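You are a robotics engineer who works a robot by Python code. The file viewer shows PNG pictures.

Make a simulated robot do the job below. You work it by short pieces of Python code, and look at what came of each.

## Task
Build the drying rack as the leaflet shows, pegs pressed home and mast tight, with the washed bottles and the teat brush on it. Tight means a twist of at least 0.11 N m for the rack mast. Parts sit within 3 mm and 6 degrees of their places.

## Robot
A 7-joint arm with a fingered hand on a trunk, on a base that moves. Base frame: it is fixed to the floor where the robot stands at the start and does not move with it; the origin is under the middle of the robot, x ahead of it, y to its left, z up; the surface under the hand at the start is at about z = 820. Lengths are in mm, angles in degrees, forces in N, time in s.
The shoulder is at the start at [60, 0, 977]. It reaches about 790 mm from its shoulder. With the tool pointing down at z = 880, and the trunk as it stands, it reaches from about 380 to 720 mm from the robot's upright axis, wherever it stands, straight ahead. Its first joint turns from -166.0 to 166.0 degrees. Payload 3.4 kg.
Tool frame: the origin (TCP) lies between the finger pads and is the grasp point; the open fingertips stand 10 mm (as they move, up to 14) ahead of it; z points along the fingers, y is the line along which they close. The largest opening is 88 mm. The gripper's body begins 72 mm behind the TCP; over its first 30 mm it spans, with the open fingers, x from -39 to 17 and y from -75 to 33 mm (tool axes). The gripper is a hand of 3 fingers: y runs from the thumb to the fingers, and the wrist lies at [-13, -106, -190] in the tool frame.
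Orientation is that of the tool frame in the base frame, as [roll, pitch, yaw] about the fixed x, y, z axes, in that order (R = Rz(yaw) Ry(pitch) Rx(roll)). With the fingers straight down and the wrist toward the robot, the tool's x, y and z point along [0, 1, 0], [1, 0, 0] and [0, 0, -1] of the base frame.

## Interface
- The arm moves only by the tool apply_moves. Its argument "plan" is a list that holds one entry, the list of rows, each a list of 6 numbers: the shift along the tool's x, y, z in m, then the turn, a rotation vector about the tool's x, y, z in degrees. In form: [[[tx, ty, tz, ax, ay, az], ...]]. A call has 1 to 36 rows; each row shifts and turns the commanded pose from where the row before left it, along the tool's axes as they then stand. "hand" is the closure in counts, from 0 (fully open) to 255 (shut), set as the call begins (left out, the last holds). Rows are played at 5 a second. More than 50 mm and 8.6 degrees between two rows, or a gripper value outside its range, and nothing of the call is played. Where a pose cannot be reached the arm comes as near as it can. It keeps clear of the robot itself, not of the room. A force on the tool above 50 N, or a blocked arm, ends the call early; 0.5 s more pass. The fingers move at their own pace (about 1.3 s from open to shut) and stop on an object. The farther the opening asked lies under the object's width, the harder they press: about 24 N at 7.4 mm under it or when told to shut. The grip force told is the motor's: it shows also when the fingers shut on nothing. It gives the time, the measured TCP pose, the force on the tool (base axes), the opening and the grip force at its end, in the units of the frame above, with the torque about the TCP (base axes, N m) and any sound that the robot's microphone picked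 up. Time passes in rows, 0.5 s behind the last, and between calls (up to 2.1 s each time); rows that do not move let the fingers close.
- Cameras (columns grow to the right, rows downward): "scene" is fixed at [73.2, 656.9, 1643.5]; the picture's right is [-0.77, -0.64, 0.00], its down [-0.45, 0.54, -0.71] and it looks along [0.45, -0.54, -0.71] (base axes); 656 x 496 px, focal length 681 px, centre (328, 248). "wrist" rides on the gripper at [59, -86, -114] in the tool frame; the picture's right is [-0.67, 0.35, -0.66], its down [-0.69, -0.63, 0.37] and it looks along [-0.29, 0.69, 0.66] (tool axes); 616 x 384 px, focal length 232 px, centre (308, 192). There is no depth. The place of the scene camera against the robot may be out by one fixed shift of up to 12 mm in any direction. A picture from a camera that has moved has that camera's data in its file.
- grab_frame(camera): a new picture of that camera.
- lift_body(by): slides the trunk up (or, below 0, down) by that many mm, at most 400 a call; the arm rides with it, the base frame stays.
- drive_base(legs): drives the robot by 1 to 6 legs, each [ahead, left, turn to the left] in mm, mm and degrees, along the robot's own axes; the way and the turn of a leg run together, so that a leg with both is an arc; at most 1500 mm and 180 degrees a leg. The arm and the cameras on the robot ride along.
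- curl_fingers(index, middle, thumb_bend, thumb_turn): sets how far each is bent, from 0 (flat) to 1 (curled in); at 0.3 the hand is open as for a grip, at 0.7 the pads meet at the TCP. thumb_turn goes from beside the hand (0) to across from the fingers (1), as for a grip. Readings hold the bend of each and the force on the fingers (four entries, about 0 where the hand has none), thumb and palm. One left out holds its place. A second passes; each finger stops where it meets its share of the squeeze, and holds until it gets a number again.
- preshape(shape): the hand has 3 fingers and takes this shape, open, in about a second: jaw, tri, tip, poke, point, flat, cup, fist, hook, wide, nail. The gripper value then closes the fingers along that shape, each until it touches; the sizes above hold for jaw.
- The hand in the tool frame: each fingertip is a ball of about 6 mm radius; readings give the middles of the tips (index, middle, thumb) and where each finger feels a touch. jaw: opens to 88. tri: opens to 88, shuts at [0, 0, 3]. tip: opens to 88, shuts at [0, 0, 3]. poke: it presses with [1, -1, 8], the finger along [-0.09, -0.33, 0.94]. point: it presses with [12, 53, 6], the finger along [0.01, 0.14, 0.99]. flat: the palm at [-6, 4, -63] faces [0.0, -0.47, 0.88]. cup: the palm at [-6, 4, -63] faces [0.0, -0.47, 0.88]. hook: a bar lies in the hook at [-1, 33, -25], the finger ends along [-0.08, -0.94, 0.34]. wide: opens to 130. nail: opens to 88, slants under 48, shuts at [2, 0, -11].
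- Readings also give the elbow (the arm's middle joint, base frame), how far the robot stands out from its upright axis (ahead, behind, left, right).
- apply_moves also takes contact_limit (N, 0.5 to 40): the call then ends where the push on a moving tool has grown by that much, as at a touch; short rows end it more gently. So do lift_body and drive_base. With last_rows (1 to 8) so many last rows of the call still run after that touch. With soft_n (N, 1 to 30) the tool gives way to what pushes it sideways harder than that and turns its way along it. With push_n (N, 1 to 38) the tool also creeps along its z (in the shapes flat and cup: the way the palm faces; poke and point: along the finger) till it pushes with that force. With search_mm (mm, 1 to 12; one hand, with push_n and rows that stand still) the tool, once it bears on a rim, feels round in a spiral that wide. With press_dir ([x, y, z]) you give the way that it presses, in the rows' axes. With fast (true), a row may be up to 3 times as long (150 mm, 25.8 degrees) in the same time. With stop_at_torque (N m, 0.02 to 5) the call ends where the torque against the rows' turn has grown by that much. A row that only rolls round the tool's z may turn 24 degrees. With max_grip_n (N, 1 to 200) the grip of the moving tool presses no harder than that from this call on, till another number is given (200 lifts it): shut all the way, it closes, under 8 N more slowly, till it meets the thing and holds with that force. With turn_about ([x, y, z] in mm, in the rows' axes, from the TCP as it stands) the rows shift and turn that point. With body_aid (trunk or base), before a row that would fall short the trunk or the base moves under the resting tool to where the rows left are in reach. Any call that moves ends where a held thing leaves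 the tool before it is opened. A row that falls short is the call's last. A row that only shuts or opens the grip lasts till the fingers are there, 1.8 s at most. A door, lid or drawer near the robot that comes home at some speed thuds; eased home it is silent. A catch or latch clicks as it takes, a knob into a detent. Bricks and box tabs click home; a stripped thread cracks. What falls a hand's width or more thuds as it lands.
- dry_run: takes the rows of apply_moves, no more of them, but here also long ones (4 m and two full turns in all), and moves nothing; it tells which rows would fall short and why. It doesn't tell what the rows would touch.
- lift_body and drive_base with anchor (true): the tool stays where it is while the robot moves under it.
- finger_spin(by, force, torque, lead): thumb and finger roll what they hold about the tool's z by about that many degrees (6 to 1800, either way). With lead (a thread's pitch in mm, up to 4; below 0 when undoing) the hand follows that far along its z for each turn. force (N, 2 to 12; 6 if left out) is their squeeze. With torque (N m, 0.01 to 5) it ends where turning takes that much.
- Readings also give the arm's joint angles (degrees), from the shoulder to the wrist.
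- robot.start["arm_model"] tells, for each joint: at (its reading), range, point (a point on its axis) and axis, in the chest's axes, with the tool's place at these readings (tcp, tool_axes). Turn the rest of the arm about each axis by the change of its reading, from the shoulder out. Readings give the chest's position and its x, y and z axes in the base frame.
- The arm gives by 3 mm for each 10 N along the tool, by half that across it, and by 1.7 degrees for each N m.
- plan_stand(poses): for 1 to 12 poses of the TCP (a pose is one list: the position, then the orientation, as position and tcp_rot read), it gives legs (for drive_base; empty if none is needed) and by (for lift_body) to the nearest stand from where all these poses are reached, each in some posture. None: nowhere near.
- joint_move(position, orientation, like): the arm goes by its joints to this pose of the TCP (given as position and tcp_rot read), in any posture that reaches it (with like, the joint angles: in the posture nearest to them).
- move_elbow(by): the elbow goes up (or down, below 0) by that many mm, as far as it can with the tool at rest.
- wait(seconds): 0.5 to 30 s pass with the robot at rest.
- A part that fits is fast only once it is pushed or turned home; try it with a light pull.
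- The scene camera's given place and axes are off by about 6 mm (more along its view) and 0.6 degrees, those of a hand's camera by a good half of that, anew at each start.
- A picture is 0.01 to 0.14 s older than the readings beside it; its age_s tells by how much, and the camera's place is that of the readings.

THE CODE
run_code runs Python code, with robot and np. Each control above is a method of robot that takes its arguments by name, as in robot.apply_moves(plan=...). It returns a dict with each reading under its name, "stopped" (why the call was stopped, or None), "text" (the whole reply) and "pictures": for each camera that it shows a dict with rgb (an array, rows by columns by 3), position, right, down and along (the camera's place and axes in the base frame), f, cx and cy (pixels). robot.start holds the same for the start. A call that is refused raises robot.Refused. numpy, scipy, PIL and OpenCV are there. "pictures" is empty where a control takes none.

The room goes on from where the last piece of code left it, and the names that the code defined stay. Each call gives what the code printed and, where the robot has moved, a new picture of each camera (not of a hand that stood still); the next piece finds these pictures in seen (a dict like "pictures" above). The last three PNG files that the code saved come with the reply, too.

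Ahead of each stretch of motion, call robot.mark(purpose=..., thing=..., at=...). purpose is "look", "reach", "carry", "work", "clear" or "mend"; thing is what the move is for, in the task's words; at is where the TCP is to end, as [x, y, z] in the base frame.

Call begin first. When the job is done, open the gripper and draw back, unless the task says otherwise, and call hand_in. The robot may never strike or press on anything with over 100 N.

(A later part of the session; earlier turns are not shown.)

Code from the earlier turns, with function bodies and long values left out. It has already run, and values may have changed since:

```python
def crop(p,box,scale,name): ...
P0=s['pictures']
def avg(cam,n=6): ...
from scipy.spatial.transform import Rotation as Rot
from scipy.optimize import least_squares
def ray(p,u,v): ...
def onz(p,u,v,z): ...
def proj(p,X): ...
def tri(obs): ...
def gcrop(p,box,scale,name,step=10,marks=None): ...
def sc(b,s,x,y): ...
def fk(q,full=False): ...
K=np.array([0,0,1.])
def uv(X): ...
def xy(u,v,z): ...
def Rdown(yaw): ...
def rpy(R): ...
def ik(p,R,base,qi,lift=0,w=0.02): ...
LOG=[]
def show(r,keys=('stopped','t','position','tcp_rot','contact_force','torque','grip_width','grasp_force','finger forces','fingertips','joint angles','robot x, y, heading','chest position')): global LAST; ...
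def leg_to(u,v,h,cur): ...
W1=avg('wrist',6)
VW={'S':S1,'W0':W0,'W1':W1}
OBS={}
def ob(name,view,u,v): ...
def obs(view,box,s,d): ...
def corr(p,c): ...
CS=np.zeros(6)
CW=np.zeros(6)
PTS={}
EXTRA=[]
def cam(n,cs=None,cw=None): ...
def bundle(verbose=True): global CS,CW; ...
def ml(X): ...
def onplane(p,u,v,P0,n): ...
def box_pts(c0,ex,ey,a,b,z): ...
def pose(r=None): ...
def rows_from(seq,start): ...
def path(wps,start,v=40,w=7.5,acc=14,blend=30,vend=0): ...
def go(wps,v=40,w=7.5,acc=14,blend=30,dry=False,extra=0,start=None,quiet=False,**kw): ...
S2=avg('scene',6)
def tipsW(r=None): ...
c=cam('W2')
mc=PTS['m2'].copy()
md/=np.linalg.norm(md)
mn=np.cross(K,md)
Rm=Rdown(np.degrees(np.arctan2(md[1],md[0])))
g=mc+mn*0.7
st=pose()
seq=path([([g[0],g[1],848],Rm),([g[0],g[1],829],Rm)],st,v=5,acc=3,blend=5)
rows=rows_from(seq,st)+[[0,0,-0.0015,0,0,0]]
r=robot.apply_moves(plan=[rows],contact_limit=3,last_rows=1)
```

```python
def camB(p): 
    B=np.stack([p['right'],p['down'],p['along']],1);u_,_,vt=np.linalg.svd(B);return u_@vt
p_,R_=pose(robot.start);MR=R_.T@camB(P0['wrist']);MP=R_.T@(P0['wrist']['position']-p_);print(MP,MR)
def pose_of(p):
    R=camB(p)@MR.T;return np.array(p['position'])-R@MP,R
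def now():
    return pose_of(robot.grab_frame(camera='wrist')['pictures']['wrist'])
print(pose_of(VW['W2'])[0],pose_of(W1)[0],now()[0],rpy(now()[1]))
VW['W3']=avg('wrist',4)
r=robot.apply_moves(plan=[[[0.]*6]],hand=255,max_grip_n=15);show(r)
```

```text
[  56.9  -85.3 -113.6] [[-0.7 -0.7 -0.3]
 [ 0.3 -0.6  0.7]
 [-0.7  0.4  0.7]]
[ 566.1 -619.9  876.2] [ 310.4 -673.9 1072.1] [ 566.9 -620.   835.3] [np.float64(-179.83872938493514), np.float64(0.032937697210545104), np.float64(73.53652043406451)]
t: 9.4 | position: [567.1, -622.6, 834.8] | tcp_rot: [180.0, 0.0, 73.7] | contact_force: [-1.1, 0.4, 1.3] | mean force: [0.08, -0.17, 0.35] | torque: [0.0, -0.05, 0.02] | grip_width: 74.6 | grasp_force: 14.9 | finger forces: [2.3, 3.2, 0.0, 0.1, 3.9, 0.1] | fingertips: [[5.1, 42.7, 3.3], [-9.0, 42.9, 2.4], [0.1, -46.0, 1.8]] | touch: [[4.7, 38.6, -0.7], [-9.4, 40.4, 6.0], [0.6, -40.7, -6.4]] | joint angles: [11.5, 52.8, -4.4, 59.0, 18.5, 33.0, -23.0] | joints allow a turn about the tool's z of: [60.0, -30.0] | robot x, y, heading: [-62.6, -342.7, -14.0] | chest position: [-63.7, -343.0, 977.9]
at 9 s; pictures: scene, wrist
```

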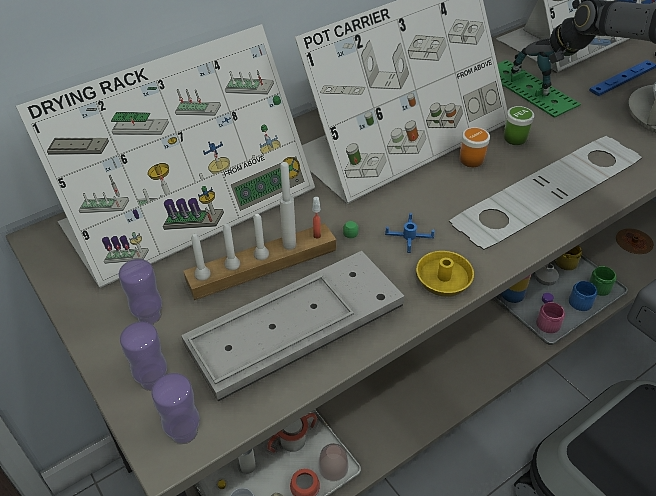

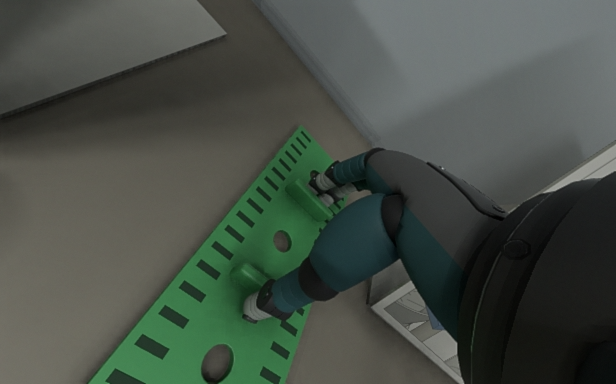

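```python
for r in [robot.start]+LOG:
    if 'wrist' in r['pictures']:
        p_,R_=pose(r);w=r['pictures']['wrist']
        with np.printoptions(precision=2): print(R_.T@(w['position']-p_),np.degrees(Rot.from_matrix(MR.T@R_.T@camB(w)).as_rotvec()),w['position'])
for n in ('W0','W1','W2','W3'): print(n,VW[n]['position'])
for i in range(3): print(robot.grab_frame(camera='wrist')['pictures']['wrist']['position'])
```

```text
[  56.9  -85.3 -113.6] [0. 0. 0.] [ 359.1 -174.6 1184.8]
W0 [ 359.1 -174.6 1184.8]
W1 [ 241.7 -597.6 1185.6]
W2 [ 500.1 -541.6  989.9]
W3 [ 501.5 -541.3  949.1]
[ 501.1 -541.6  949.1]
[ 501.1 -541.6  949.1]
[ 501.1 -541.6  949.1]
at 9 s; pictures: none, as the robot has not moved
```

```python
MP=np.array([58.6,-85.7,-114.0])
def now():
    a=pose_of(robot.grab_frame(camera='wrist')['pictures']['wrist']);b=pose()
    return (a[0]+b[0])/2,Rot.from_matrix(np.array([a[1],b[1]])).mean().as_matrix()
VW['Wg']=avg('wrist',4)
s=cam('S');b=(170,240)
for nm,x,y in [('h1',292,540),('h2',511,432),('h3',718,331),('hm',912,172),('hb',1053,284),('tFL',58,478),('tNL',234,762),('tNR',1170,278)]:
    ob(nm,'S',*sc(b,5,x,y));print(nm,onz(s,*sc(b,5,x,y),842),uv(onz(s,*sc(b,5,x,y),842)))
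print(uv(onz(s,507,122,820)),uv(onz(s,348,203,820)))
p,R=now();hT=-17.5
robot.mark(purpose='carry',thing='green drip mat',at=[533,238,856])
wps=[(p+[0,0,70],R),(xy(570,-440,965),R),(xy(485,-285,975),Rdown(hT+90))]
go(wps,dry=True,v=36,acc=8)
```

```text
h1 [556.8 304.5 842. ] [465.2 431.8 842. ]
h2 [534.9 235.7 842. ] [460.8 359.6 842. ]
h3 [512.7 167.4 842. ] [456. 288. 842.]
hm [507.6  78.6 842. ] [472.8 200.7 842. ]
hb [445.3  87.7 842. ] [410.2 194.2 842. ]
tFL [625.7 332.4 842. ] [525.1 475.6 842. ]
tNL [515.8 366.9 842. ] [410.1 482.2 842. ]
tNR [419.   62.9 842. ] [390.7 163.7 842. ]
[ 636.5 -328.7  820. ] [631.7  87.8 820. ]
22 every row is in reach
fingertips at the last pose, as now bent (base frame): [[409.0, -353.0, 971.0], [422.0, -357.0, 971.0], [387.0, -439.0, 972.0]]
at 9 s; pictures: scene, wrist
```

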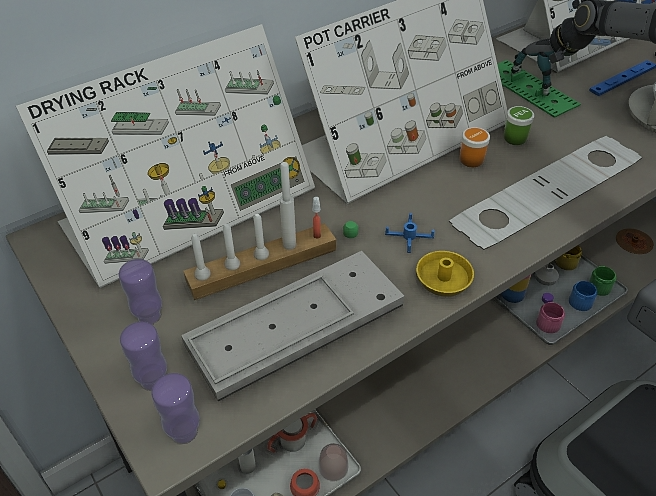

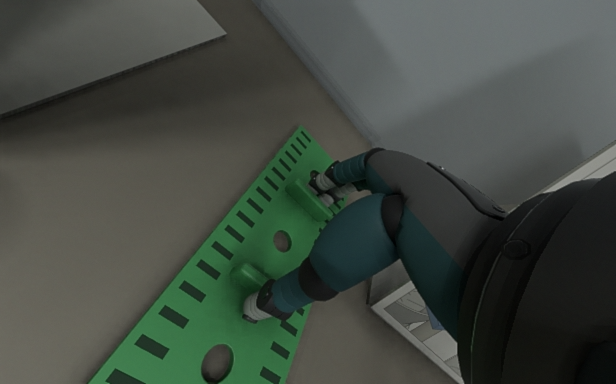

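```python
r=go(wps,v=36,acc=8)
```

```text
t: 14.3 | position: [400.3, -396.2, 973.8] | tcp_rot: [-179.8, -0.1, 162.2] | contact_force: [0.0, -0.7, -0.2] | torque: [0.0, -0.02, -0.04] | grip_width: 73.5 | grasp_force: 14.7 | finger forces: [10.8, 5.0, 0.0, 0.1, 15.9, 0.0] | fingertips: [[5.5, 42.0, 3.5], [-9.0, 42.9, 2.4], [-0.3, -43.2, 3.3]] | touch: [[5.7, 39.8, 0.1], [-8.5, 38.5, 3.5], [-1.1, -39.2, -3.6]] | joint angles: [16.8, 16.4, 12.7, 90.2, 34.2, 77.2, -99.6] | joints allow a turn about the tool's z of: [210.0, -60.0] | robot x, y, heading: [-62.6, -342.7, -14.0] | chest position: [-63.9, -342.8, 977.9]
   rows 22 err [-0.  -1.  -1.2]
at 14 s; pictures: scene, wrist
```

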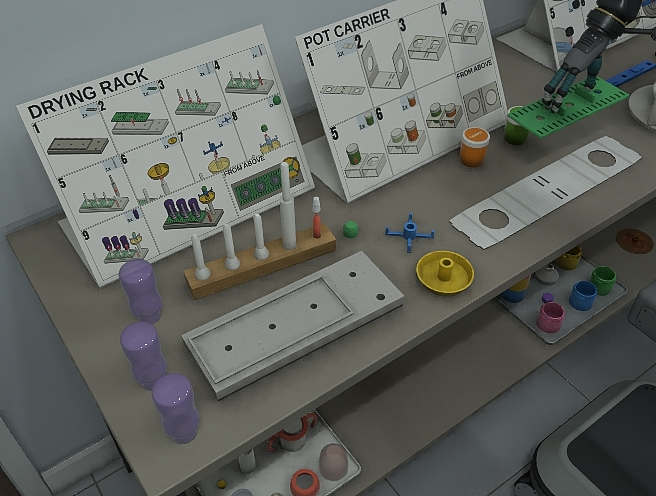

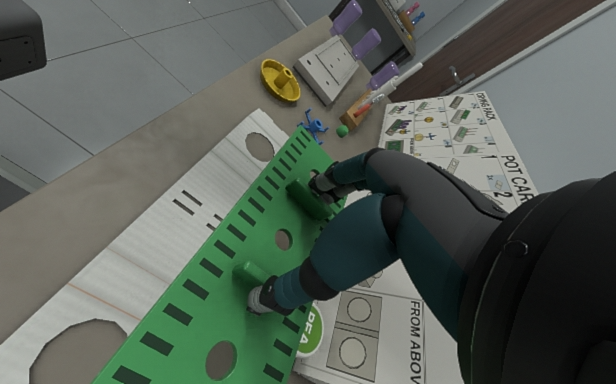

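```python
VW['W4']=avg('wrist',6);VP={'W4':LAST};S4=avg('scene',4)
ch=LAST['chest position'];ax=LAST['chest axes'];hd=np.degrees(np.arctan2(ax[0][1],ax[0][0]));print(hd)
lg=leg_to(-2,298,hd,(ch[0],ch[1],hd));print(lg)
r=robot.drive_base(legs=[lg]);show(r);print(uv(np.array(r['chest position'])),uv(np.array(r['position'])))
```

```text
-14.098775216432387
[-23.043896580710026, 646.0424470780679, 0.0]
t: 18.1 | position: [539.8, 249.1, 974.7] | tcp_rot: [-179.8, -0.2, 162.7] | contact_force: [0.0, -1.2, 0.4] | torque: [0.0, -0.01, -0.02] | grip_width: 72.9 | grasp_force: 14.9 | finger forces: [11.3, 4.8, 0.1, 0.0, 16.1, 0.0] | fingertips: [[5.5, 42.0, 3.5], [-9.5, 43.0, 3.4], [0.7, -43.2, 1.5]] | touch: [[4.4, 37.6, 1.2], [-9.5, 39.2, 3.0], [0.1, -39.2, -4.1]] | joint angles: [16.8, 16.5, 12.7, 90.0, 34.1, 77.5, -100.0] | robot x, y, heading: [74.5, 300.7, -14.2] | chest position: [75.0, 302.1, 977.3]
[ -1.4 311.3 977.3] [462.3 373.8 974.7]
at 18 s; pictures: scene, wrist
```

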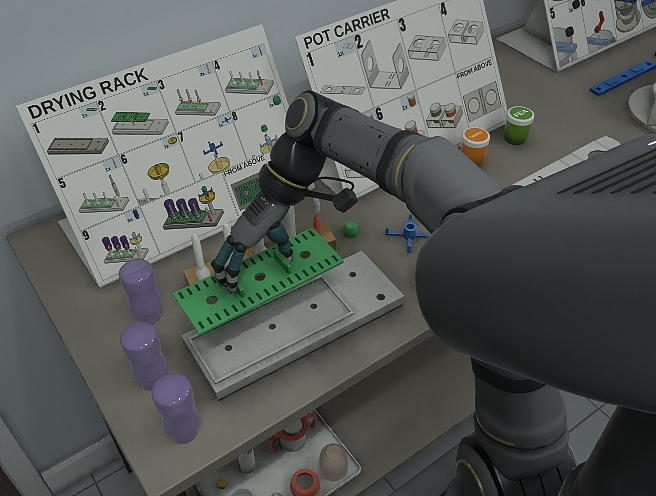

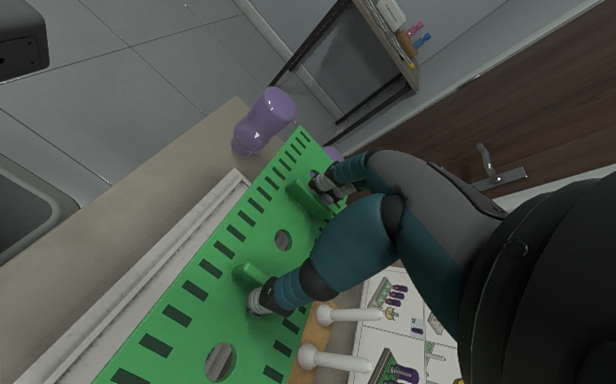

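```python
VW['W5']=avg('wrist',6);VP['W5']=LAST;S5=avg('scene',8)
gcrop(S5,(160,220,370,400),6,'a.png',marks=proj(cam('S'),tipsW()))
gcrop(VW['W5'],(170,70,430,384),4,'b.png',step=20)
gcrop(VW['W4'],(240,0,440,160),6,'c.png')
```

```text
at 18 s; pictures: a.png, b.png, c.png
```

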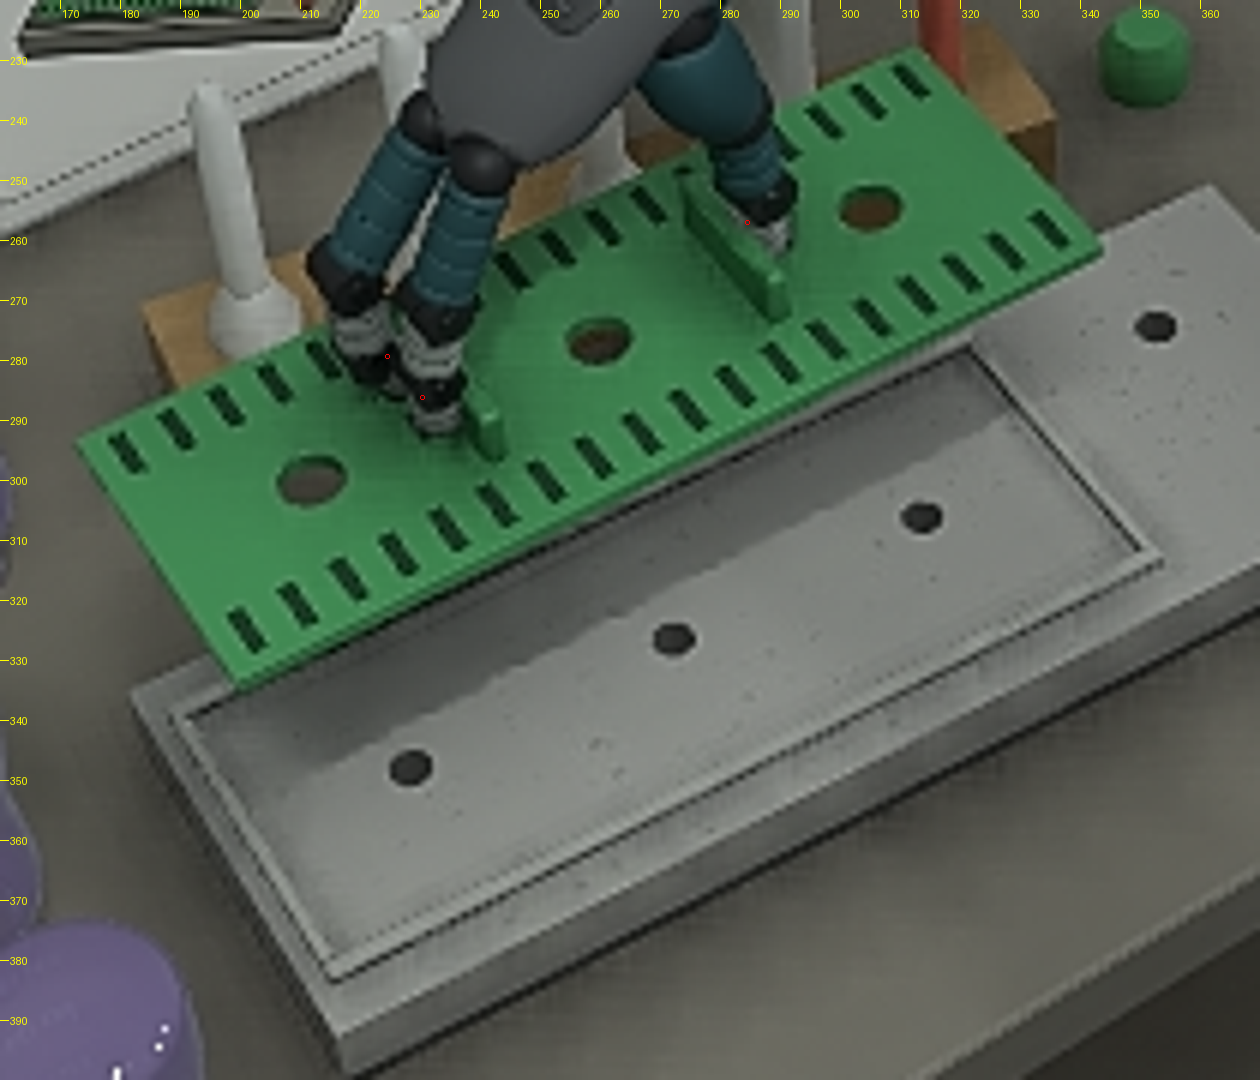

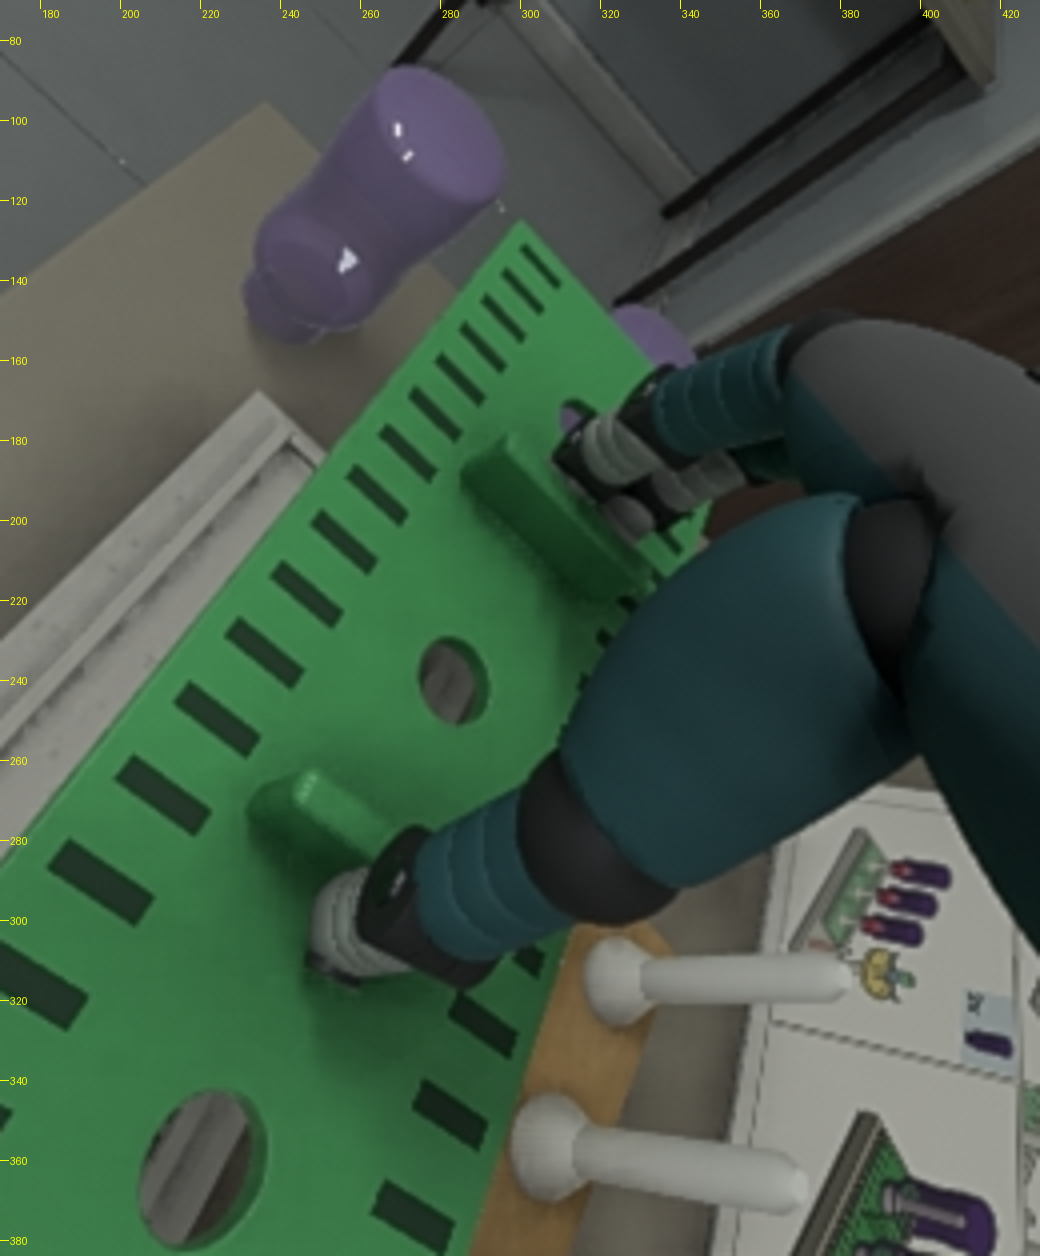

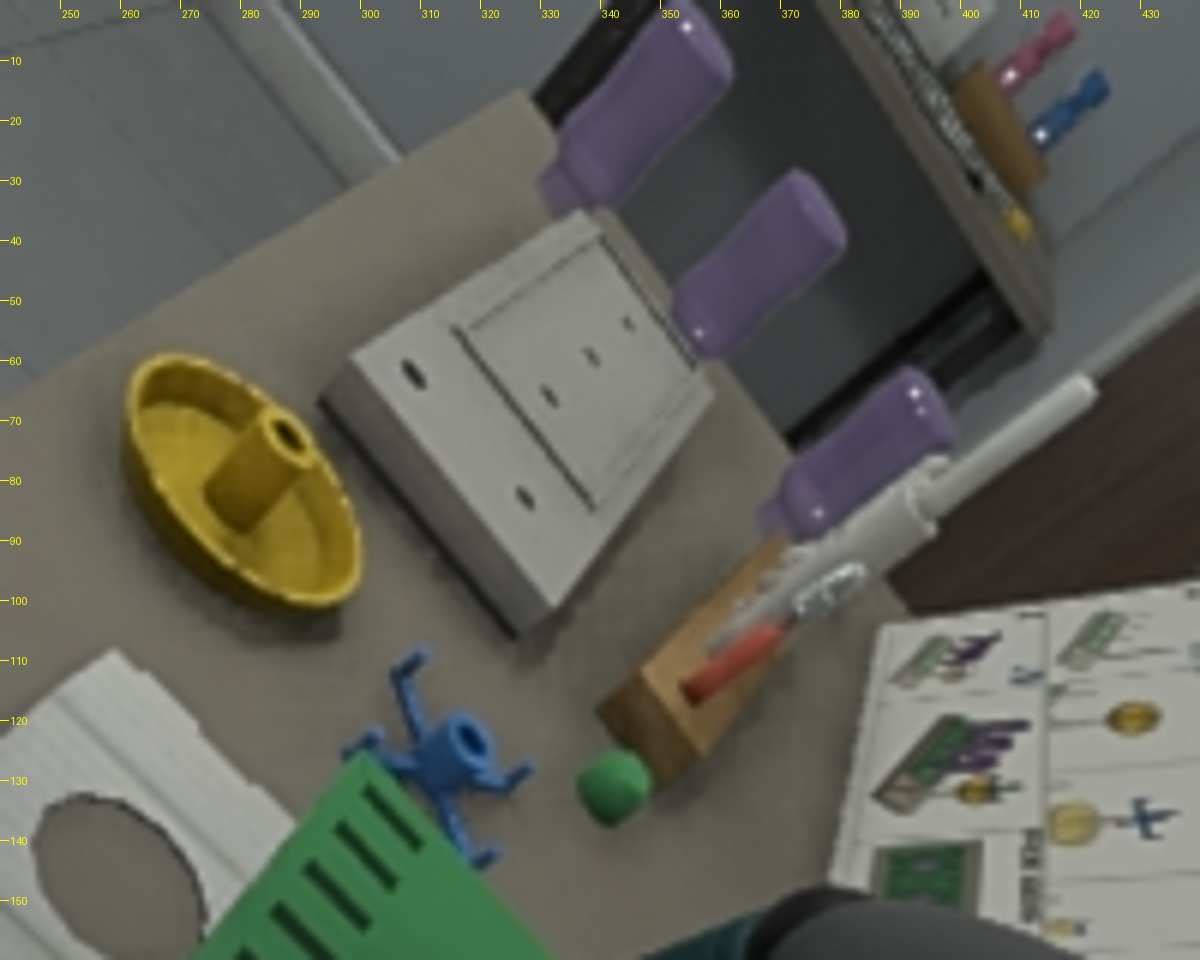

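```python
obs('W4',(240,0),6,dict(hb=(413,375),hm=(525,498),h3=(549,396),h2=(591,357),h1=(628,323),tNR=(349,355),tFR=(553,609),tFL=(716,396),tNL=(583,207),crossTop=(470,739),dishTop=(287,436),mastTop=(1085,385),brushTop=(858,572),blkNR=(640,672),tabNL=(520,88)))
obs('S',(170,150),6,dict(mastTop=(687,86),p1T=(150,516),p2T=(342,455),p3T=(524,393)))
obs('S',(400,220),4,dict(dishTop=(185,170),crossTop=(40,25)))
obs('W5',(170,70),4,dict(tNL=(259,389),g2=(453,680),g1=(203,1170),gNL=(520,219),p1T=(838,977),p2T=(795,1183),rNLi=(290,431),bot3T=(438,134)))
obs('S',(160,220),6,dict(g2=(600,341),g1=(870,208),g3=(312,480),gNL=(240,687),gFL=(76,443),gFR=(917,45),gNR=(1103,246),rNLi=(338,967)))
obs('S',(100,150),3,dict(bot3T=(218,720),bot2T=(118,560),bot1T=(110,367)))
obs('W4',(240,0),6,dict(bot2T=(817,208),bot1T=(928,405)))
DV={}
def cam(n,cs=None,cw=None,dv=None):
    if n[0]=='S': return corr(VW[n],CS if cs is None else cs)
    d=DV.get(n,np.zeros(6)) if dv is None else dv
    return corr(VW[n],(CW if cw is None else cw)+d)
SIG={}
def bundle(verbose=True):
    global CS,CW
    names=[n for n in OBS if len(OBS[n])>1];vs=sorted({v for n in names for v in OBS[n] if v[0]=='W'});nv=len(vs)
    x0=np.r_[CS,CW,np.concatenate([DV.get(v,np.zeros(6)) for v in vs]),np.concatenate([tri([(cam(v),*OBS[n][v]) for v in OBS[n]])[0] for n in names])]
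    k=12+6*nv
    byv={v:[i for i,n in enumerate(names) if v in OBS[n]] for v in vs+['S']}
    ob_={v:np.array([OBS[names[i]][v] for i in byv[v]]) for v in byv}
    sg={v:np.array([SIG.get(names[i],0.45) for i in byv[v]])[:,None] for v in byv}
    def f(x,det=False):
        cs,cw=x[:6],x[6:12];D=x[12:k].reshape(-1,6);X=x[k:].reshape(-1,3)
        res=[cs[:3]/9,cs[3:]/0.5,cw[:3]/2.5,cw[3:]/0.3,(D[:,:3]/0.7).ravel(),(D[:,3:]/0.1).ravel()];dd={}
        for v in byv:
            C=cam(v,cs,cw,D[vs.index(v)] if v!='S' else None);e=proj(C,X[byv[v]])-ob_[v];res.append((e/sg[v]).ravel())
            if det:
                for i,ee in zip(byv[v],e): dd[names[i],v]=ee
        if EXTRA:
            P=dict(zip(names,X))
            for g in EXTRA: res.append(np.atleast_1d(g(P,cs,cw)))
        return dd if det else np.concatenate(res)
    s=least_squares(f,x0,loss='soft_l1',f_scale=2,x_scale='jac',max_nfev=25)
    CS,CW=s.x[:6],s.x[6:12];DV.update(dict(zip(vs,s.x[12:k].reshape(-1,6))));PTS.update(dict(zip(names,s.x[k:].reshape(-1,3))))
    sd=np.sqrt(np.diag(np.linalg.inv(s.jac.T@s.jac)))
    with np.printoptions(precision=2): print('CS',CS,'CW',CW,'sd',sd[:12])
    if verbose:
        dd=f(s.x,True)
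        for i,n in enumerate(names):
            if verbose is True or n in verbose: print(n,PTS[n],'sd',sd[k+3*i:k+3+3*i],{v:tuple(np.round(dd[n,v],1).tolist()) for v in OBS[n]})
for n in ('mastTop','p1T','p2T','p3T','brushTop','capTop','bot1T','bot2T','bot3T','pea','carrot','card','card2','l3'): SIG[n]=0.9
EXTRA=[lambda P,cs,cw:((P['m1'][2]+P['m2'][2]+P['m3'][2])/3-823.4)/0.8,
       lambda P,cs,cw:np.array([P[n][2]-P['h2'][2] for n in ('h1','h3','hm','hb','tNL','tNR','tFL','tFR')])/0.3,
       lambda P,cs,cw:np.array([P[n][2]-P['m2'][2] for n in ('m1','m3','mNL','mNR','mFL','mFR')])/0.3]
bundle()
```

```text
CS [ 0.52  5.19 -4.94 -0.33 -0.22  0.35] CW [ 1.76 -0.91 -0.35 -0.45  0.22  0.12] sd [3.68 3.55 3.81 0.16 0.18 0.14 1.37 1.26 1.01 0.12 0.12 0.12]
m1 [ 496.8 -602.3  823.3] sd [1.2 1.4 0.8] {'W1': (0.1, 0.2), 'S': (-0.1, -0.0), 'W0': (-0.0, -0.2), 'W2': (-0.0, 0.0)}
m2 [ 565.9 -622.2  823.2] sd [1.4 1.5 0.8] {'W1': (0.0, 0.1), 'S': (0.2, 0.2), 'W0': (-0.1, -0.1), 'W2': (0.0, -0.0)}
m3 [ 635.2 -642.1  823.2] sd [1.6 1.6 0.8] {'W1': (0.0, -0.1), 'S': (0.1, 0.2), 'W0': (0.1, -0.2), 'W2': (0.0, 0.1)}
mNL [ 472.1 -553.3  823.1] sd [1.3 1.4 0.8] {'W1': (-0.0, -0.4), 'S': (-0.0, -0.1), 'W0': (0.1, 0.3)}
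mNR [ 449.5 -629.9  823.2] sd [1.4 1.5 0.8] {'W1': (-0.1, -0.0), 'S': (0.0, -0.2)}
mFL [ 683.2 -614.7  823.2] sd [2.  1.6 0.8] {'W1': (0.2, 0.1), 'W2': (-0.1, -0.0)}
mFR [ 660.7 -691.   823.2] sd [1.8 1.9 0.8] {'W1': (-0.1, 0.1), 'S': (-0.5, -0.2), 'W0': (-0.1, 0.4)}
l3 [ 543.1 -716.5  824.5] sd [1.6 2.6 2.1] {'W1': (0.3, -0.3), 'S': (-0.0, -0.1), 'W0': (-0.4, 0.1), 'W2': (-0.0, 0.1)}
crossTop [501.6 -73.6 839.7] sd [1.2 1.3 1.6] {'S': (0.6, 0.3), 'W0': (0.1, -0.5), 'W4': (-0.1, 0.2)}
card [ 468.9 -147.4  817.6] sd [1.6 1.6 2.9] {'S': (-0.5, -0.3), 'W0': (-0.2, 0.4)}
tFR [528.9  27.5 843.2] sd [1.3 1.3 1.6] {'S': (-0.2, -0.3), 'W0': (-0.1, 0.2), 'W4': (-0.0, -0.1)}
blkNR [577.   35.4 845. ] sd [1.4 1.3 1.7] {'S': (0.0, 0.1), 'W0': (0.2, -0.0), 'W4': (-0.1, -0.2)}
brushTop [607.   49.1 928.2] sd [1.8 1.6 1.8] {'S': (-0.3, -0.2), 'W0': (-0.1, 0.3), 'W4': (0.1, -0.5)}
capTop [585.4 -15.3 836.1] sd [1.9 1.6 2.4] {'S': (0.2, 0.3), 'W0': (0.2, -0.2)}
pea [ 496.4 -434.8  880.5] sd [1.5 1.5 1.5] {'S': (-0.3, -0.4), 'W0': (0.1, -0.0), 'W1': (-0.2, 0.2)}
carrot [ 528.6 -322.8  877.5] sd [2.6 3.4 4.1] {'S': (0.3, 0.3), 'W0': (0.2, -0.3)}
blue1 [ 441.2 -701.8  827.2] sd [1.6 1.8 1.7] {'S': (-0.0, -0.0), 'W1': (-0.0, 0.0)}
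card2 [ 358.8 -556.7  821.3] sd [1.5 1.6 2.3] {'S': (-0.0, -0.0), 'W1': (-0.0, 0.0)}
h1 [557.9 304.8 843.2] sd [1.7 1.7 1.7] {'S': (0.0, 0.0), 'W4': (0.1, 0.0)}
h2 [535.6 236.  843.2] sd [1.6 1.6 1.6] {'S': (0.1, 0.1), 'W4': (0.2, 0.1)}
h3 [513.3 167.6 843.2] sd [1.5 1.5 1.7] {'S': (0.0, 0.1), 'W4': (0.1, 0.1)}
hm [508.   79.  843.2] sd [1.4 1.5 1.6] {'S': (0.0, 0.1), 'W4': (0.1, 0.1)}
hb [445.8  88.  843.2] sd [1.4 1.5 1.6] {'S': (-0.0, 0.0), 'W4': (-0.0, 0.0)}
tFL [627.4 332.4 843.1] sd [1.9 1.9 1.7] {'S': (-0.1, -0.2), 'W4': (-0.1, -0.3)}
tNL [517.  367.2 843.2] sd [1.6 1.7 1.7] {'S': (-0.0, -0.1), 'W4': (-0.4, 0.1), 'W5': (0.0, -0.1)}
tNR [419.1  63.3 843.2] sd [1.4 1.5 1.6] {'S': (0.1, 0.1), 'W4': (0.2, 0.1)}
dishTop [402.7 -28.5 853.4] sd [1.3 1.5 1.6] {'W4': (0.1, 0.0), 'S': (0.0, 0.0)}
mastTop [ 627.3   94.3 1014.2] sd [2.1 2.1 2. ] {'W4': (0.3, 0.1), 'S': (0.1, 0.2)}
p1T [690.9 230.4 929.6] sd [2.9 1.5 2.5] {'S': (0.1, 0.4), 'W5': (0.3, 0.1)}
p2T [668.6 185.3 931.4] sd [3.2 1.4 2.8] {'S': (0.0, 0.1), 'W5': (0.1, 0.0)}
g2 [537.1 247.1 960.9] sd [1.7 1.4 2. ] {'W5': (0.1, 0.0), 'S': (0.2, 0.2)}
g1 [516.6 177.7 961.8] sd [1.8 1.2 2.9] {'W5': (0.1, 0.0), 'S': (0.3, 0.2)}
gNL [530.4 364.2 958.5] sd [1.7 1.8 1.7] {'W5': (-0.2, -0.0), 'S': (-0.2, -0.2)}
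rNLi [529.5 356.3 846.2] sd [1.7 1.7 2.1] {'W5': (-0.5, -0.0), 'S': (-0.4, -0.3)}
bot3T [519.1 427.5 918.6] sd [1.9 2.1 2. ] {'W5': (0.2, 0.0), 'S': (0.2, 0.1)}
bot2T [615.3 401.1 920.3] sd [2.5 2.2 2.6] {'S': (-0.0, -0.0), 'W4': (-0.0, -0.0)}
bot1T [709.8 328.6 919.9] sd [2.7 2.3 2.6] {'S': (-0.0, -0.0), 'W4': (-0.1, -0.0)}
at 18 s; pictures: none, as the robot has not moved
```

```python
for n in ('m1','m3','mNL','mNR','mFL','mFR'):
    mc=PTS['m2'];md=PTS['m3']-PTS['m1'];md/=np.linalg.norm(md);mn=np.cross(K,md);print(n,ml(PTS[n]))
MAT={'g2':(0,0),'g1':(0,-72),'g3':(0,72),'gNL':(-40,109.5),'gFL':(40,109.5),'gFR':(40,-109.5),'gNR':(-40,-109.5)}
def fitmat(ob_,x0):
    def f(x):
        R=Rot.from_euler('zxy',[x[5],x[3],x[4]],degrees=True).as_matrix() if False else Rot.from_euler('ZXY',[x[5],x[3],x[4]],degrees=True).as_matrix()
        return np.concatenate([proj(c,x[:3]+R@np.r_[MAT[n],0])-o for c,n,o in ob_])
    s=least_squares(f,x0);return s.x,s.fun
oo=[(cam(v),n,np.array(OBS[n][v])) for n in MAT for v in OBS[n]]
x,e=fitmat(oo,[537,247,961,0,0,-17]);print(x,e)
print('tcp',now()[0],rpy(now()[1]))
td=PTS['h1']-PTS['h3'];td[2]=0;print(np.linalg.norm(td)/2);td/=np.linalg.norm(td);tn=np.cross(td,K);hT=np.degrees(np.arctan2(tn[1],tn[0]));print(hT)
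def tl(X): return np.array([(X-PTS['h2'])@tn,(X-PTS['h2'])@td,X[2]-PTS['h2'][2]])
s=cam('S')
for n in ('hm','hb','tFL','tNL','tNR','tFR'):print(n,tl(PTS[n]))
for nm,x_,y_ in [('FLi',183,716),('FRi',968,346),('NRi',1143,552),('NLi',338,967),('NLo',332,983),('NRo',1165,562)]:
    print(nm,tl(onz(s,*sc((160,220),6,x_,y_),846.2)))
```

```text
m1 [-71.9   0.    0. ]
m3 [72.1  0.   0. ]
mNL [-109.3   40.2   -0.1]
mNR [-109.7  -39.6   -0. ]
mFL [110.6  39.7   0. ]
mFR [110.1 -39.9   0. ]
[537.1 247.  961.   -1.   -0.3 -16.7] [ 0.2  0.2  0.2  0.   0.2 -0.6  0.2  0.1  0.5  0.3 -0.2  0.2  0.3 -0.8  0.8 -0.4 -0.5 -0.  -0.1 -0.1]
tcp [539.4 248.9 973.5] [np.float64(-179.7837591648867), np.float64(-0.170680813766893), np.float64(162.5897117308004)]
72.1231309547141
-17.984377382237312
hm [  22.2 -157.9    0. ]
hb [ -39.8 -168.5    0. ]
tFL [ 57.5 120.1  -0.1]
tNL [-58.3 119.1   0. ]
tNR [ -57.5 -200.2    0. ]
tFR [  58.  -200.3   -0. ]
FLi [ 41.5 112.6   3. ]
FRi [  40.9 -111.4    3. ]
NRi [ -41.7 -111.5    3. ]
NLi [-43.7 112.3   3. ]
NLo [-46.9 115.4   3. ]
NRo [ -47.4 -114.3    3. ]
at 18 s; pictures: none, as the robot has not moved
```

```python
def relmove(dp,dyaw=0,about=None,st=None):
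    st=now() if st is None else st
    Rz=Rot.from_euler('z',dyaw,degrees=True).as_matrix();a=st[0] if about is None else np.array(about)
    return st,(a+Rz@(st[0]-a)+np.array(dp),Rz@st[1])
st,(p,R)=relmove([-1.5,-11,-104],-1.3,x[:3])
r=go([(p+[0,0,45],R),(p,R)],v=25,acc=7,start=st)
VW['W6']=avg('wrist',6);S6=avg('scene',8)
gcrop(S6,(170,250,370,400),6,'a.png')
gcrop(VW['W6'],(170,70,430,384),4,'b.png',step=20)
```

```text
t: 20.2 | position: [537.8, 238.3, 868.8] | tcp_rot: [-179.7, -0.1, 161.5] | contact_force: [0.0, 0.0, -0.7] | torque: [0.02, -0.02, -0.04] | grip_width: 72.3 | grasp_force: 15.1 | finger forces: [11.0, 4.5, 0.0, 0.1, 15.5, 0.1] | fingertips: [[4.4, 40.9, 3.2], [-9.5, 43.0, 3.4], [0.7, -44.1, 1.7]] | touch: [[5.3, 38.0, 1.5], [-8.8, 37.5, 3.5], [0.3, -39.9, -4.0]] | joint angles: [18.2, 24.0, 12.5, 99.9, 36.0, 63.6, -110.7] | joints allow a turn about the tool's z of: [60.0, -120.0] | robot x, y, heading: [74.4, 300.6, -14.2] | chest position: [75.0, 301.8, 977.3]
   rows 8 err [-0.1  0.4 -0.7]
at 20 s; pictures: scene, wrist, a.png, b.png
```

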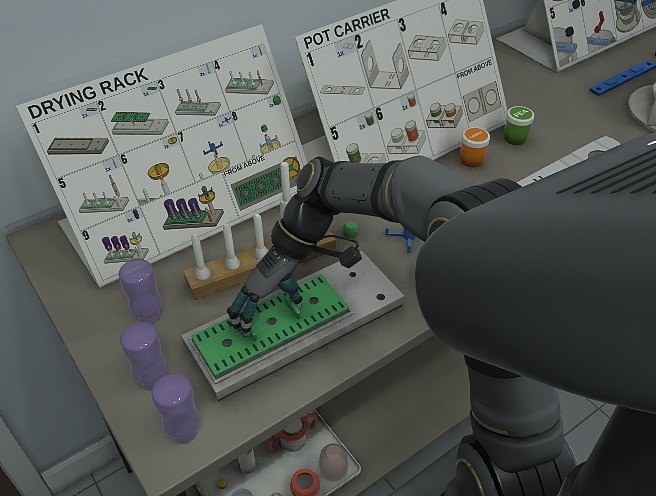

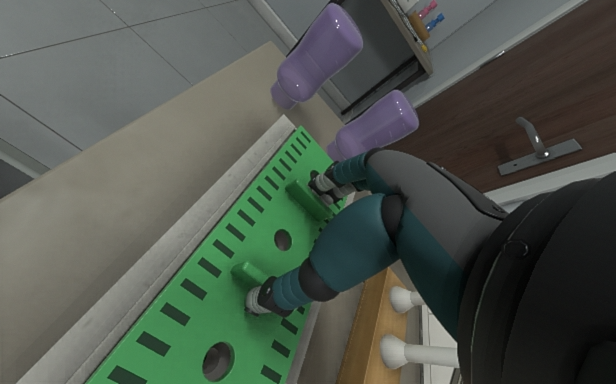

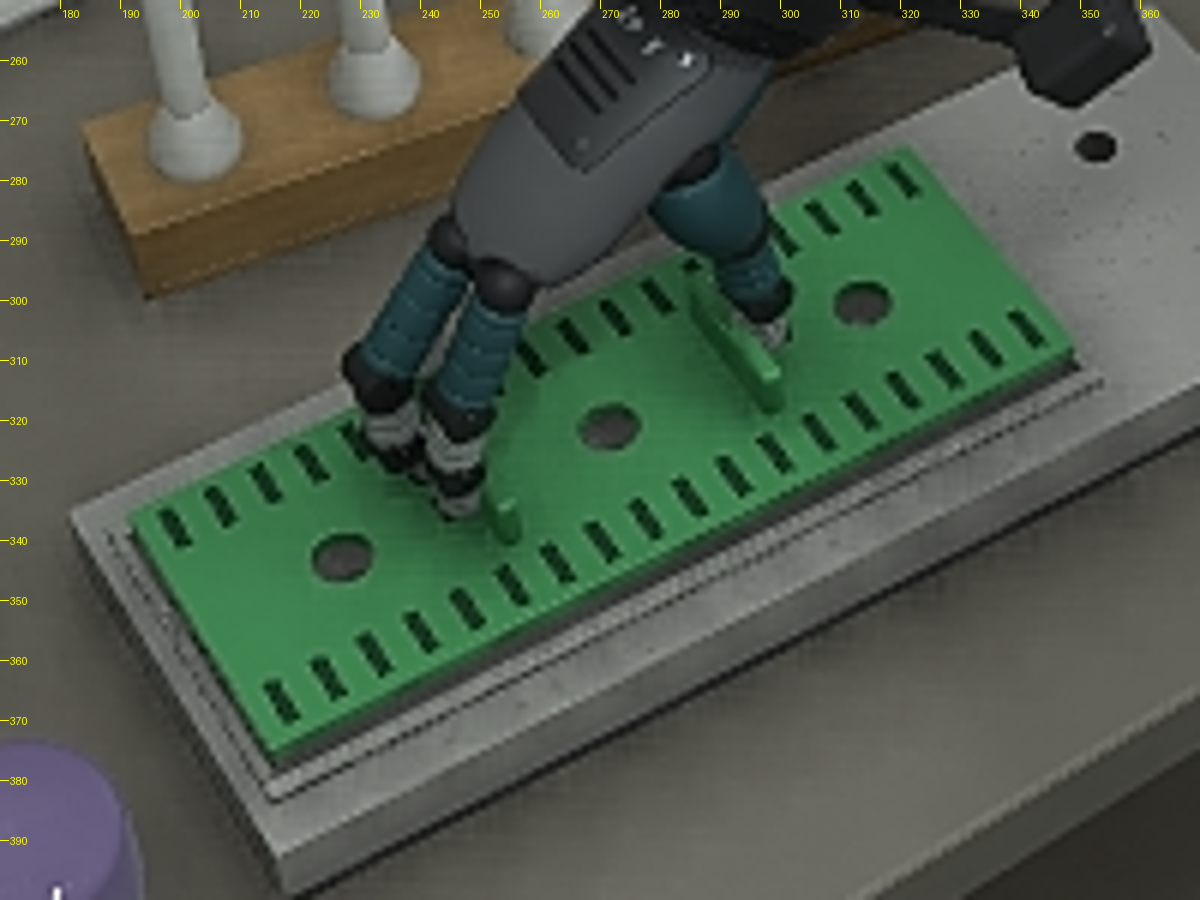

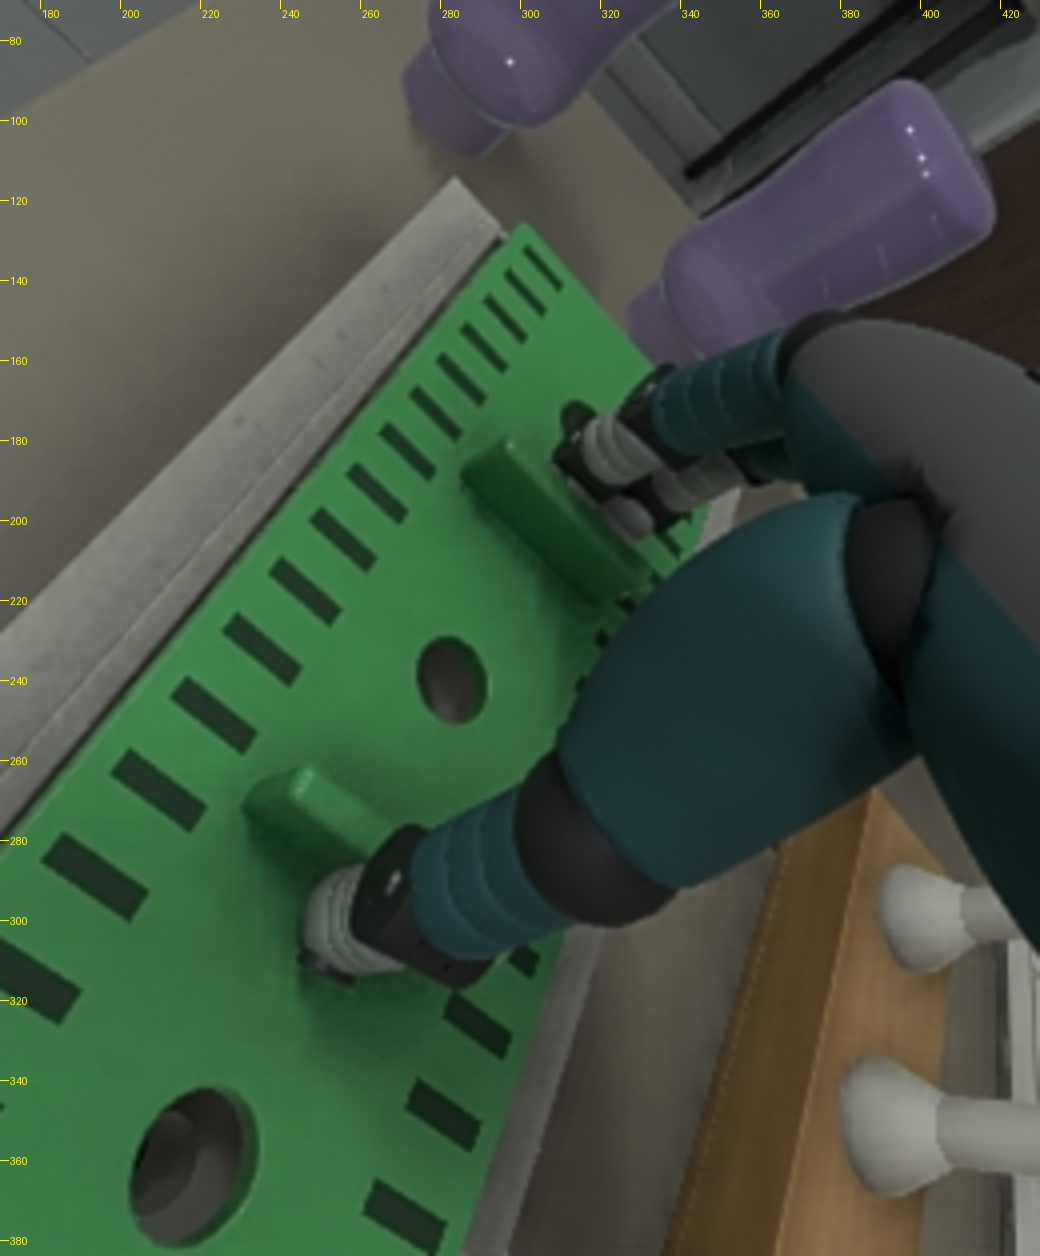

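```python
obs('W6',(170,70),4,dict(tNL=(456,175),k2=(451,680),k1=(194,1167),kNL=(524,220)))
obs('S',(170,250),6,dict(k2=(609,426),k1=(862,303),k3=(342,557),kNL=(275,756),kFL=(129,520),kFR=(907,144),kNR=(1074,347)))
bundle(['h1','h2','h3','k1','k2','kNL','tNL'])
oo=[(cam(v),n,np.array(OBS['k'+n[1:]][v])) for n in MAT for v in OBS['k'+n[1:]]]
x,e=fitmat(oo,[537,247,861,0,0,-17]);print(x,e);print(tl(x[:3]))
td=PTS['h1']-PTS['h3'];td[2]=0;td/=np.linalg.norm(td);tn=np.cross(td,K);hT=np.degrees(np.arctan2(tn[1],tn[0]));print(hT)
```

```text
CS [ 0.43  4.68 -4.59 -0.33 -0.22  0.38] CW [ 1.85 -0.92 -0.33 -0.45  0.21  0.11] sd [3.62 3.46 3.74 0.16 0.18 0.13 1.35 1.24 0.99 0.12 0.12 0.12]
h1 [558.1 304.6 843.5] sd [1.6 1.7 1.6] {'S': (0.0, 0.0), 'W4': (0.1, 0.0)}
h2 [535.8 235.8 843.5] sd [1.5 1.6 1.6] {'S': (0.1, 0.1), 'W4': (0.2, 0.1)}
h3 [513.5 167.5 843.5] sd [1.4 1.5 1.6] {'S': (0.0, 0.1), 'W4': (0.1, 0.1)}
tNL [517.2 367.  843.6] sd [1.5 1.6 1.6] {'S': (-0.0, -0.1), 'W4': (-0.4, 0.1), 'W5': (0.0, -0.1), 'W6': (-0.0, 0.0)}
k2 [535.4 236.2 856.6] sd [1.6 1.3 2.2] {'W6': (0.1, 0.0), 'S': (0.2, 0.3)}
k1 [513.  167.2 857. ] sd [1.9 1.3 3.5] {'W6': (0.1, 0.0), 'S': (0.2, 0.1)}
kNL [531.8 353.7 854.9] sd [1.6 1.7 1.7] {'W6': (-0.5, -0.1), 'S': (-0.4, -0.5)}
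[535.3 236.  856.4  -0.7   0.5 -18.2] [-0.2  0.3  0.3  0.3  0.4 -0.9  0.   0.2  0.8  0.2 -0.5  0.2  0.3 -1.2  0.6 -0.9 -0.3  0.2  0.2 -0.6]
[-0.5  0.  12.9]
-18.013753030541448
at 20 s; pictures: none, as the robot has not moved
```

```python
st,(p,R)=relmove(tn*0.5+[0,0,-14],0.2,x[:3])
z0=st[0][2]
r=go([(p+[0,0,10],R),(p,R)],v=2.5,acc=2,blend=2,start=st,contact_limit=4)
print(now()[0][2]-z0)
gcrop(avg('scene',6),(170,250,370,400),6,'a.png')
```

```text
t: 21.8 | position: [538.3, 238.5, 863.0] | tcp_rot: [179.7, 0.0, 161.4] | contact_force: [0.3, -1.6, 0.2] | torque: [0.11, -0.11, -0.04] | grip_width: 71.9 | grasp_force: 14.9 | finger forces: [10.8, 6.3, 0.0, 0.0, 16.5, 0.0] | fingertips: [[4.4, 40.9, 3.2], [-9.5, 43.0, 3.4], [0.0, -43.7, 1.9]] | touch: [[4.8, 38.3, 0.8], [-10.8, 39.9, 5.1], [0.0, -39.9, -4.6]] | joint angles: [18.6, 24.8, 12.7, 100.3, 36.7, 62.7, -111.9] | joints allow a turn about the tool's z of: [60.0, -120.0] | robot x, y, heading: [74.4, 300.6, -14.2] | chest position: [74.9, 301.7, 977.3] | stopped in row 5: the force on the tool changed by as much as was asked; the commanded pose now lies on the row's line, as far along as the tool got
   rows 6 err [0.3 0.7 8.2]
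-6.02643080254893
at 22 s; pictures: scene, wrist, a.png
```

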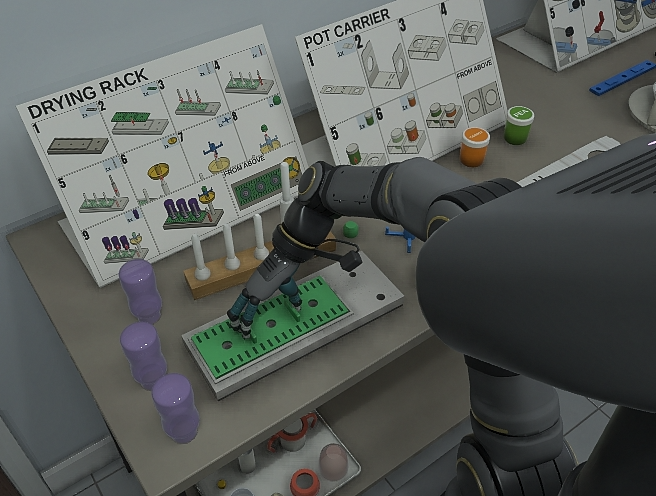

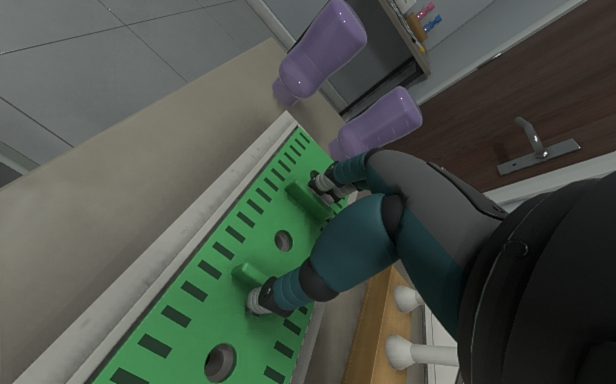

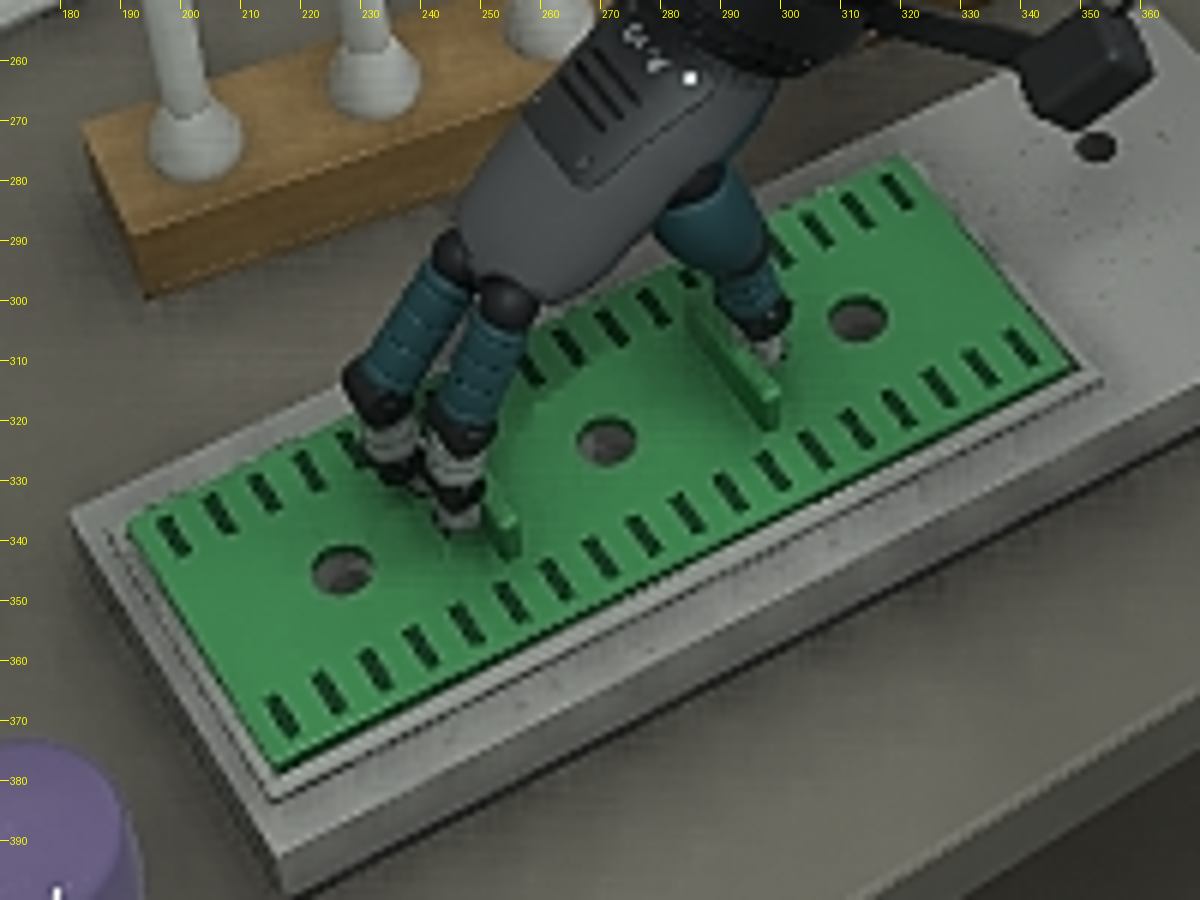

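```python
VW['W7']=avg('wrist',6);S7=avg('scene',10)
def blob(p,u,v,r,fn,show=False):
    a=p['rgb'].astype(float);u0,v0=int(u-r),int(v-r);w=a[v0:v0+2*r+1,u0:u0+2*r+1]
    m=fn(w);yy,xx=np.mgrid[0:w.shape[0],0:w.shape[1]];m=m*((xx+u0+.5-u)**2+(yy+v0+.5-v)**2<r*r)
    return np.array([(m*(xx+u0+.5)).sum(),(m*(yy+v0+.5)).sum()])/m.sum()
gcrop(S7,(180,320,240,395),14,'a.png')
gcrop(S7,(300,265,360,330),14,'b.png')
gcrop(VW['W7'],(170,70,430,384),4,'c.png',step=20)
```

```text
at 22 s; pictures: a.png, b.png, c.png
```

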